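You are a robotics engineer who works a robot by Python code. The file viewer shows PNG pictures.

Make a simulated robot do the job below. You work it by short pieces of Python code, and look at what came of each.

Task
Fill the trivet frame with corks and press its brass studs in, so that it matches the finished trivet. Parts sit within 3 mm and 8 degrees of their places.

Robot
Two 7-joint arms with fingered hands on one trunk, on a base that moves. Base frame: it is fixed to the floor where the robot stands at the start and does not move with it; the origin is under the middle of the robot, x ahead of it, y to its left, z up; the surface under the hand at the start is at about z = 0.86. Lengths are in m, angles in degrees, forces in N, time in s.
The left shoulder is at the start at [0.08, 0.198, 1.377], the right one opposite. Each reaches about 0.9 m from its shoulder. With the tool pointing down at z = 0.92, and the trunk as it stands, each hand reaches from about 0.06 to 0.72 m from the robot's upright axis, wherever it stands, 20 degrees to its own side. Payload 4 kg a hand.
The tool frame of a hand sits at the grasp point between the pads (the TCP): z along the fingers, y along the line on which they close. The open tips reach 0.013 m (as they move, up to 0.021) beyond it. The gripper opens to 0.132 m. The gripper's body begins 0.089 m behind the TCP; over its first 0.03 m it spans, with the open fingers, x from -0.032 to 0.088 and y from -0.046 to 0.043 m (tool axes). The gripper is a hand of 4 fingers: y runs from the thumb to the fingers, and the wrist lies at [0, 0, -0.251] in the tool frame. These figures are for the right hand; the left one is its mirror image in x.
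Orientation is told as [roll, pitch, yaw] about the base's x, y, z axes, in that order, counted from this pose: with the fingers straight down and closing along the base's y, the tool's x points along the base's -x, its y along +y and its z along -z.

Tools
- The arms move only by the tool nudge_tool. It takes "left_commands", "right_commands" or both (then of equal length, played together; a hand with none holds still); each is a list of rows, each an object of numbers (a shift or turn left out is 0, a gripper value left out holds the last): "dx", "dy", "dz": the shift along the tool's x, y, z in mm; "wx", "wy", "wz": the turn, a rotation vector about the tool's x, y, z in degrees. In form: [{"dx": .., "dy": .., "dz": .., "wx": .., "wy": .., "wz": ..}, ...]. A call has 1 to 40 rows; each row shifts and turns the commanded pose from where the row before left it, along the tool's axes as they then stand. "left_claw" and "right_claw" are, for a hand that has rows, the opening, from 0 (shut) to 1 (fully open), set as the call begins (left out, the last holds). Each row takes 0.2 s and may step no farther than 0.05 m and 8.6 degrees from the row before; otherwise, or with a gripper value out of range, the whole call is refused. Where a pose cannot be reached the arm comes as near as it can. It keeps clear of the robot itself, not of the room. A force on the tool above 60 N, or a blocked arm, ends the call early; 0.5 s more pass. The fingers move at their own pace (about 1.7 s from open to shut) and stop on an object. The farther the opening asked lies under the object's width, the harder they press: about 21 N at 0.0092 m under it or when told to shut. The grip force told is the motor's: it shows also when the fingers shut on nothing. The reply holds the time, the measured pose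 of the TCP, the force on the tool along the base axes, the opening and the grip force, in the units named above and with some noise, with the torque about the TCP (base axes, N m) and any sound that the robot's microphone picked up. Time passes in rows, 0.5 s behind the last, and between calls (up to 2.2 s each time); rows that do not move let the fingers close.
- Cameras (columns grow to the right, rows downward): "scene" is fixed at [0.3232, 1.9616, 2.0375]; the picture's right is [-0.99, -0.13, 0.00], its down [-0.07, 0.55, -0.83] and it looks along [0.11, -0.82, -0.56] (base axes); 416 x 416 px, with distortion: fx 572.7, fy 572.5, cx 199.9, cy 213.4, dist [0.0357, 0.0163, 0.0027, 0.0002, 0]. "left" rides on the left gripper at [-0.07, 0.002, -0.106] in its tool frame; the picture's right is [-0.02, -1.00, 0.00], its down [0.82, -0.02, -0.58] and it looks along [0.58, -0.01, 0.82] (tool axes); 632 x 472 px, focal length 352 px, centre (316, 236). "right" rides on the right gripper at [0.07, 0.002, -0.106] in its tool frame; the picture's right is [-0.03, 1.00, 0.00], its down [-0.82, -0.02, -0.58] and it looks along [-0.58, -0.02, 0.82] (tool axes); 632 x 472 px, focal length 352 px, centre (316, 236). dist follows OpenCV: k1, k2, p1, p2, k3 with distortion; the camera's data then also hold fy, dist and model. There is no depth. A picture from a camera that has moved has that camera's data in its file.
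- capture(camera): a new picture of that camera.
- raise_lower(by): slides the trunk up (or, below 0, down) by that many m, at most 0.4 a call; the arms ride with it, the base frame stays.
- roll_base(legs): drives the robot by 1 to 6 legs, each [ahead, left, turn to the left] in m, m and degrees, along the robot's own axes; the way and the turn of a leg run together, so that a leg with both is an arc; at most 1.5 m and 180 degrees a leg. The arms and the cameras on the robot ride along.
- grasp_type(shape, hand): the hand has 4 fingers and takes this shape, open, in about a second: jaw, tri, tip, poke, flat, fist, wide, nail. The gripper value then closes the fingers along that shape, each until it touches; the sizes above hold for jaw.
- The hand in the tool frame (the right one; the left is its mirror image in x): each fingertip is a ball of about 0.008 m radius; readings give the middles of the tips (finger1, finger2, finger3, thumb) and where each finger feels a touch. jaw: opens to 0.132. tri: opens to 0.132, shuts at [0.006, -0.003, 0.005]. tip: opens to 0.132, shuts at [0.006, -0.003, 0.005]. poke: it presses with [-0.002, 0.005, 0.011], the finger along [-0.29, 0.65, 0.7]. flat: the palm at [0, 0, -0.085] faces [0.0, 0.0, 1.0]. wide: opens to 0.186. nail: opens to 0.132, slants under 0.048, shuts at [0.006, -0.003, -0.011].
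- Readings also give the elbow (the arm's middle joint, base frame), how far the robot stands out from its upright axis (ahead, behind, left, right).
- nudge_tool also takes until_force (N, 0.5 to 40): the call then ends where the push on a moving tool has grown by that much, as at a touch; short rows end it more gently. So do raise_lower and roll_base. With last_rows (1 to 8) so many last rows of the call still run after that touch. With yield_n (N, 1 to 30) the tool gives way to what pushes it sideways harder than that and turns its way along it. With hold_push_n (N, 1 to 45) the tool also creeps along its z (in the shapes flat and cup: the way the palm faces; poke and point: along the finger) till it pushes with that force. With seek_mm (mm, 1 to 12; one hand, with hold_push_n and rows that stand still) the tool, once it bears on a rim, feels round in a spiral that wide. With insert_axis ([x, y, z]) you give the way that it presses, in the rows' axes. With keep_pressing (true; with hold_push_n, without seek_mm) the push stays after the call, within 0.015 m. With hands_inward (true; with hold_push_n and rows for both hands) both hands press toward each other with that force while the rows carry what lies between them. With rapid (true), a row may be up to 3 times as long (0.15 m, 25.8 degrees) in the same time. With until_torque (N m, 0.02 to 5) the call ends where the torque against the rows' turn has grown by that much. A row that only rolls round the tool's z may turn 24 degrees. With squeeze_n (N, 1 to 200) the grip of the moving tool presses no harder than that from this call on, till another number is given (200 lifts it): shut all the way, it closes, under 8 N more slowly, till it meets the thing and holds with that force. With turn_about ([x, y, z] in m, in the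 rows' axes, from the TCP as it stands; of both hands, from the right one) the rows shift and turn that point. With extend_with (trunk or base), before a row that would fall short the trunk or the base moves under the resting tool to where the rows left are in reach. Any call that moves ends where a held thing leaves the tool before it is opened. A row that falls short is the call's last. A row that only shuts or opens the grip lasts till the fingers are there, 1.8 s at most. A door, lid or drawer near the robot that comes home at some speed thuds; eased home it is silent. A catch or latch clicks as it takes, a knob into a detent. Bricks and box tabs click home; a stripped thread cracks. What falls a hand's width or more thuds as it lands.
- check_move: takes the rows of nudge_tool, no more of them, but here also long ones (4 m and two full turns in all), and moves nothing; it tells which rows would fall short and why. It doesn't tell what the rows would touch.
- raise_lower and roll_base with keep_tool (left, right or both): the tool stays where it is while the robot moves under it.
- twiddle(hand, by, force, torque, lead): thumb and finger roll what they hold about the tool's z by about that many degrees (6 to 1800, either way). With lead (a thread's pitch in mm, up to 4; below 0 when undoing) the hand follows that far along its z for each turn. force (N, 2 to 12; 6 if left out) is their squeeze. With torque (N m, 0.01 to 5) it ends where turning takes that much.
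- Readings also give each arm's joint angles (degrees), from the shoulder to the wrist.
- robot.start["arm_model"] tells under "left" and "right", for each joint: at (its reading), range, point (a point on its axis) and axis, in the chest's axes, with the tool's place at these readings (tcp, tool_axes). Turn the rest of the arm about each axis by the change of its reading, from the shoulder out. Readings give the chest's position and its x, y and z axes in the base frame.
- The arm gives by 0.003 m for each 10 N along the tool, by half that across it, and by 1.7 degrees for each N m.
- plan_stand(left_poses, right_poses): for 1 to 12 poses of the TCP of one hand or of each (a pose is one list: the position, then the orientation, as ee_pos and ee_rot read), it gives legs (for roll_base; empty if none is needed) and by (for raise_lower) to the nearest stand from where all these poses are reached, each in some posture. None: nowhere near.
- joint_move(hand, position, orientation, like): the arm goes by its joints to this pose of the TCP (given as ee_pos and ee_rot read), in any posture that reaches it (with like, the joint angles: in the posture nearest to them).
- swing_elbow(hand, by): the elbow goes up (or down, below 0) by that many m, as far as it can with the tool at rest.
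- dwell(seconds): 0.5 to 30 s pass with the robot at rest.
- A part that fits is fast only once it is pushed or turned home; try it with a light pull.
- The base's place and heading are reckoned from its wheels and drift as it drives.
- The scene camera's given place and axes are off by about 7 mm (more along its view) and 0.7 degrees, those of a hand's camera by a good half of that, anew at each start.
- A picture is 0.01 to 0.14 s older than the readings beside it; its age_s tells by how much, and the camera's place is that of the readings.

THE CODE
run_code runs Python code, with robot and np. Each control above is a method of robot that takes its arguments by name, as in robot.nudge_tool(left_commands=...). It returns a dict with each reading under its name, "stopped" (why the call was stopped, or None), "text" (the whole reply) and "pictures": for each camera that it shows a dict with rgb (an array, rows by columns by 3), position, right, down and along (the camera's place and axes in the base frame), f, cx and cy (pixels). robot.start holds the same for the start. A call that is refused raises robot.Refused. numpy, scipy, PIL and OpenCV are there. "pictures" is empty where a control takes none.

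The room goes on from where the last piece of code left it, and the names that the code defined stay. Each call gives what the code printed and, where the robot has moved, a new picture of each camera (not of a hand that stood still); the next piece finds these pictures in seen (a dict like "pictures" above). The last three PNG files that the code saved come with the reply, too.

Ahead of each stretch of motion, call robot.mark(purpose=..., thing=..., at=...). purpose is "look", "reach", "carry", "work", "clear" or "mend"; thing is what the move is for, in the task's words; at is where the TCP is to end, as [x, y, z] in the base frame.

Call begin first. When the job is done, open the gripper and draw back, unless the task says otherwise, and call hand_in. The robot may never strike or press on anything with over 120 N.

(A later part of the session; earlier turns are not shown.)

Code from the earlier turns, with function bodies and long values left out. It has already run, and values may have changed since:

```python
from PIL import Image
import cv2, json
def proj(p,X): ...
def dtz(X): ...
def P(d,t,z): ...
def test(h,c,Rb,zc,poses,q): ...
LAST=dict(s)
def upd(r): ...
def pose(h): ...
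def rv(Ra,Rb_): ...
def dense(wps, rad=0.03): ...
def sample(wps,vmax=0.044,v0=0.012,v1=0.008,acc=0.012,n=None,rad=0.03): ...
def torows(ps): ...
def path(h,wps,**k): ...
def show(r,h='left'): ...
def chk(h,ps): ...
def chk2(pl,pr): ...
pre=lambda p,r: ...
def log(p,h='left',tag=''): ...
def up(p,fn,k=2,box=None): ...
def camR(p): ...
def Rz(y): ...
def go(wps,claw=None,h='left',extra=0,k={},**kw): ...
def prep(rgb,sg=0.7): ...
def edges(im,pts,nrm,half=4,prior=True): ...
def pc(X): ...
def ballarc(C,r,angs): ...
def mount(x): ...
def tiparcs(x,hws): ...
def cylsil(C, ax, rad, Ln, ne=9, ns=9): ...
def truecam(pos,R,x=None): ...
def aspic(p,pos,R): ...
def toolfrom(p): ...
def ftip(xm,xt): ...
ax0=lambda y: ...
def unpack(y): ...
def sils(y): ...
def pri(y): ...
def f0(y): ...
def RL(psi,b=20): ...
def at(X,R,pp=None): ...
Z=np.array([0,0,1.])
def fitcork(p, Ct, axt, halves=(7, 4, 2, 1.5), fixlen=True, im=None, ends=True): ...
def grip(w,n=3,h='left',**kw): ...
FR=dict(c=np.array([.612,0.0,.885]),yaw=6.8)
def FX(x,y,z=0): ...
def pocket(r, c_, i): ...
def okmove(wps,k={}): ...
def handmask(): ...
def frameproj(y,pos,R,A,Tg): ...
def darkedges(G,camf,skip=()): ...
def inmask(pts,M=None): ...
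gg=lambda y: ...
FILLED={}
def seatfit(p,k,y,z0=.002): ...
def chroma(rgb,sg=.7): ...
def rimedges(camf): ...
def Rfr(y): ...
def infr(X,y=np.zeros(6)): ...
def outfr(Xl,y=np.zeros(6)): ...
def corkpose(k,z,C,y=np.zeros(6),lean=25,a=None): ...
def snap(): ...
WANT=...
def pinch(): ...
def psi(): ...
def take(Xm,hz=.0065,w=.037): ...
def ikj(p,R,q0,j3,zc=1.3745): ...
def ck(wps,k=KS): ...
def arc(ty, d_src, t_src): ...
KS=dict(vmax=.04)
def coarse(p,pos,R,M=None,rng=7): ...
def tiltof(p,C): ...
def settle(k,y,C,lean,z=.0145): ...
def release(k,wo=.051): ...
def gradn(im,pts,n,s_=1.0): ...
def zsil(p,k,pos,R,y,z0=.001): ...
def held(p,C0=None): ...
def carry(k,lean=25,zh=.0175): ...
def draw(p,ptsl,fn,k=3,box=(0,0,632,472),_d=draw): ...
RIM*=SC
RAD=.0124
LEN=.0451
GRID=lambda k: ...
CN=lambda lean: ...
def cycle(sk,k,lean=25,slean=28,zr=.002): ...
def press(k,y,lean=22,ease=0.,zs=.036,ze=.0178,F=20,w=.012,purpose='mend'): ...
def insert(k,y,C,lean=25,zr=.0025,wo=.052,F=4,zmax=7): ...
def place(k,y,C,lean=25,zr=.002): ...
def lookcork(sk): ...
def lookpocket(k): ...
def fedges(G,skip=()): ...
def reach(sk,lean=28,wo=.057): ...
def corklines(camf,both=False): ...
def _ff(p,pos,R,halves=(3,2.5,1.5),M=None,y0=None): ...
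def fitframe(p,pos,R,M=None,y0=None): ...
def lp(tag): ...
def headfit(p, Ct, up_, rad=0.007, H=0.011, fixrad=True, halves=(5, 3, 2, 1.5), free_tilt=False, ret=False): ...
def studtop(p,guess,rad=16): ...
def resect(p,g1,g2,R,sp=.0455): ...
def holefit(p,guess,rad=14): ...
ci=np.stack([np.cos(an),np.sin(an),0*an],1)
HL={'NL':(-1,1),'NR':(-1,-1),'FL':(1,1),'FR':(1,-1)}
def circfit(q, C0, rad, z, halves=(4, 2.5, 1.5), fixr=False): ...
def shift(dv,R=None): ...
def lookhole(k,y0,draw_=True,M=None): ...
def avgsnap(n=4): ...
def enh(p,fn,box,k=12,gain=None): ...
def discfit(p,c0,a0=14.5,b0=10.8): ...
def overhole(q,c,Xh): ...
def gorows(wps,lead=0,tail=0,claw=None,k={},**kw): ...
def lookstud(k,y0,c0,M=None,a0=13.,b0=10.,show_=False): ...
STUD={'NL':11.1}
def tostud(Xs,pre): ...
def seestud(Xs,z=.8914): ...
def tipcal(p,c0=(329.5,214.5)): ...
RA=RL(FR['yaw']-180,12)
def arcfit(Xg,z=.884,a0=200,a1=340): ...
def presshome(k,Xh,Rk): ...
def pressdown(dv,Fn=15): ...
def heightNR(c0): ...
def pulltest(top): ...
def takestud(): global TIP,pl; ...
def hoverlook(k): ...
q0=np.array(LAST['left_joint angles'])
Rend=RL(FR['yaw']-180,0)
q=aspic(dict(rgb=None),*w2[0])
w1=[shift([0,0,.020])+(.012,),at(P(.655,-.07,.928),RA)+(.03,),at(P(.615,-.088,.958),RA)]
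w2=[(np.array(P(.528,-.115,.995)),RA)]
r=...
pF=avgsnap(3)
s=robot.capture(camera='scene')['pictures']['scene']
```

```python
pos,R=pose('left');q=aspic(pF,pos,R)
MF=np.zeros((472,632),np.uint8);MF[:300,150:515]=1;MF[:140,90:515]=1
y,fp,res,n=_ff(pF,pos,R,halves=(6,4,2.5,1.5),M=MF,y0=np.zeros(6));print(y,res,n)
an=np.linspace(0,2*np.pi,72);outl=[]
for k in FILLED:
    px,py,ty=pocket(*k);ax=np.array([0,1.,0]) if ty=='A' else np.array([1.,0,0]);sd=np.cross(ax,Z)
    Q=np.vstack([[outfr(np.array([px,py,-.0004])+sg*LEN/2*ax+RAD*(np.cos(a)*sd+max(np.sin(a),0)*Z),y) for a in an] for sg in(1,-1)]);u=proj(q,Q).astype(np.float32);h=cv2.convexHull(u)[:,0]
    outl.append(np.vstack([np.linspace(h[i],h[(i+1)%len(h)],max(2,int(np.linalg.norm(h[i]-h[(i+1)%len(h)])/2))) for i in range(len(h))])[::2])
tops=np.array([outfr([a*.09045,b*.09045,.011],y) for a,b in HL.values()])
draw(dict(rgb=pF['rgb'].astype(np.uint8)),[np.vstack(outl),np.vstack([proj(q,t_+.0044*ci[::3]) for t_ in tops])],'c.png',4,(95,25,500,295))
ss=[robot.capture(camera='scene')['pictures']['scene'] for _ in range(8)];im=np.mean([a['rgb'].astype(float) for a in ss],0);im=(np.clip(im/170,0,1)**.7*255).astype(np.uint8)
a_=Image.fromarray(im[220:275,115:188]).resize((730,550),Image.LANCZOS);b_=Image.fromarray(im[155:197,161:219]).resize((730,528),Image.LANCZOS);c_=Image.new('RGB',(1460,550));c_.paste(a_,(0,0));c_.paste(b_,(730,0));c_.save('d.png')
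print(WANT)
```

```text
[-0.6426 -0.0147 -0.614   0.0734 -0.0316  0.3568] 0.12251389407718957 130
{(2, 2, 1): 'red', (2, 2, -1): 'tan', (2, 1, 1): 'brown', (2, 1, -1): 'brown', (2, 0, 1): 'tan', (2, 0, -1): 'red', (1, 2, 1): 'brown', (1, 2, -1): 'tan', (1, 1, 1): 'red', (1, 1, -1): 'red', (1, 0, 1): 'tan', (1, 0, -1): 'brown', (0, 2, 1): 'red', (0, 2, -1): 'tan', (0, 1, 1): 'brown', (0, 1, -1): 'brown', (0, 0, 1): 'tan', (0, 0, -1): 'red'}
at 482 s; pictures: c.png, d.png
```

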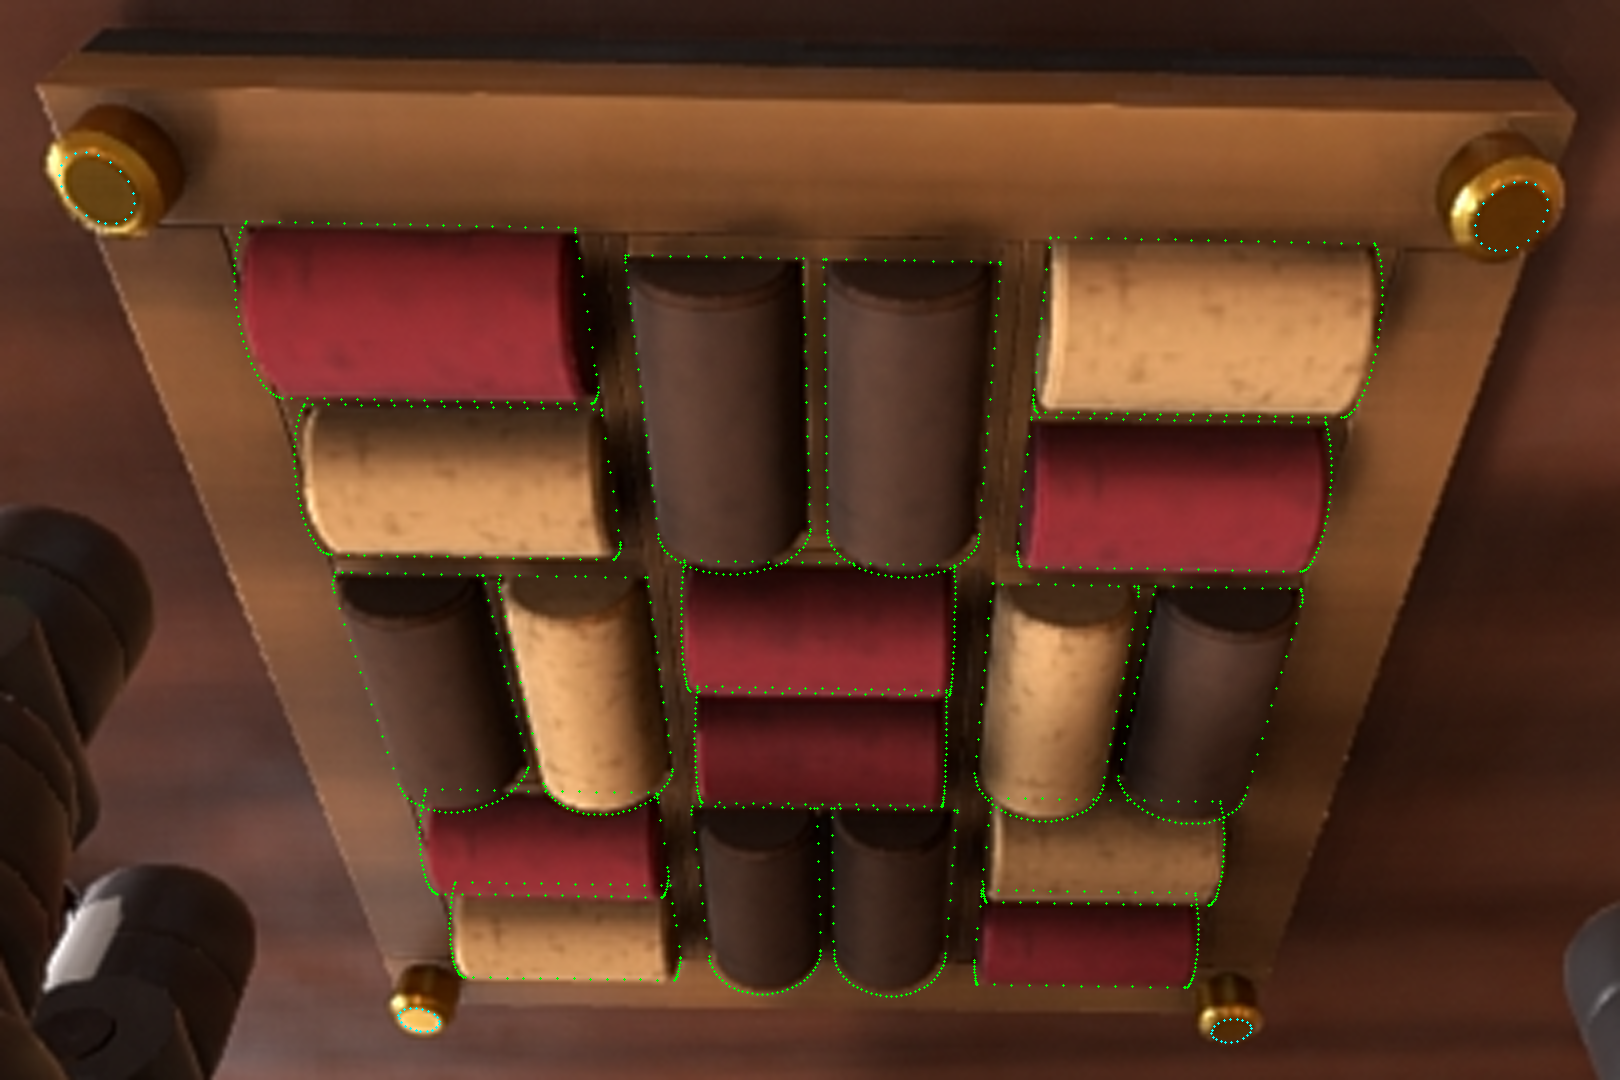

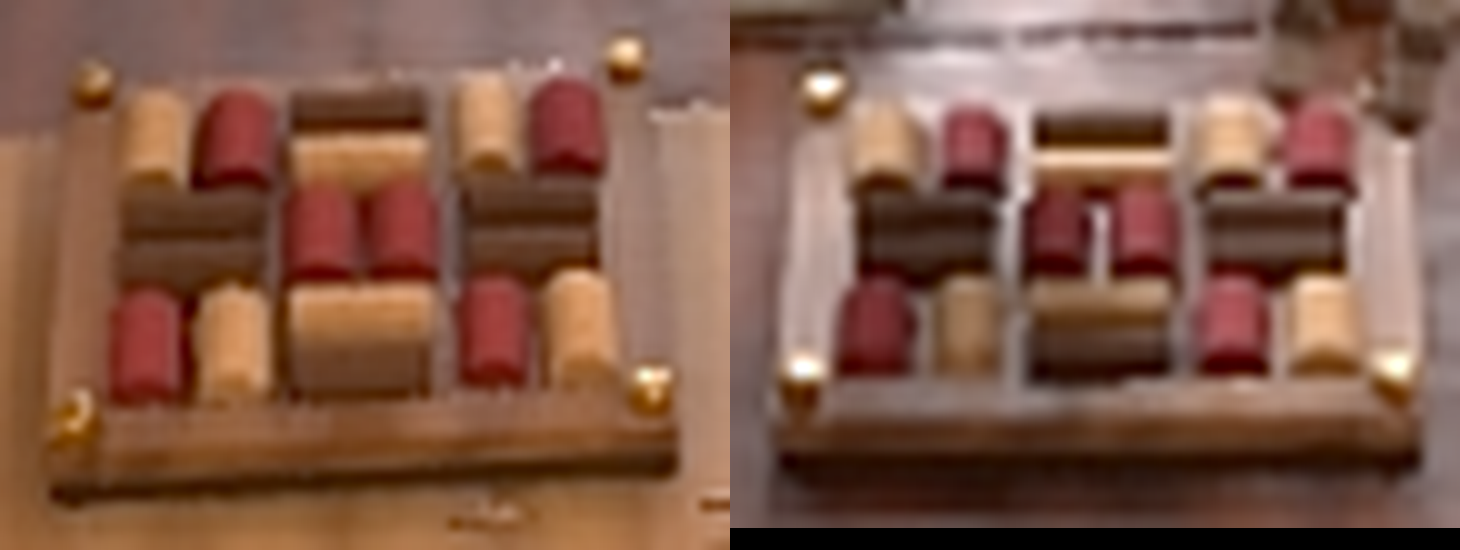

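Request:
hand_in()

```text
Handed in.
```

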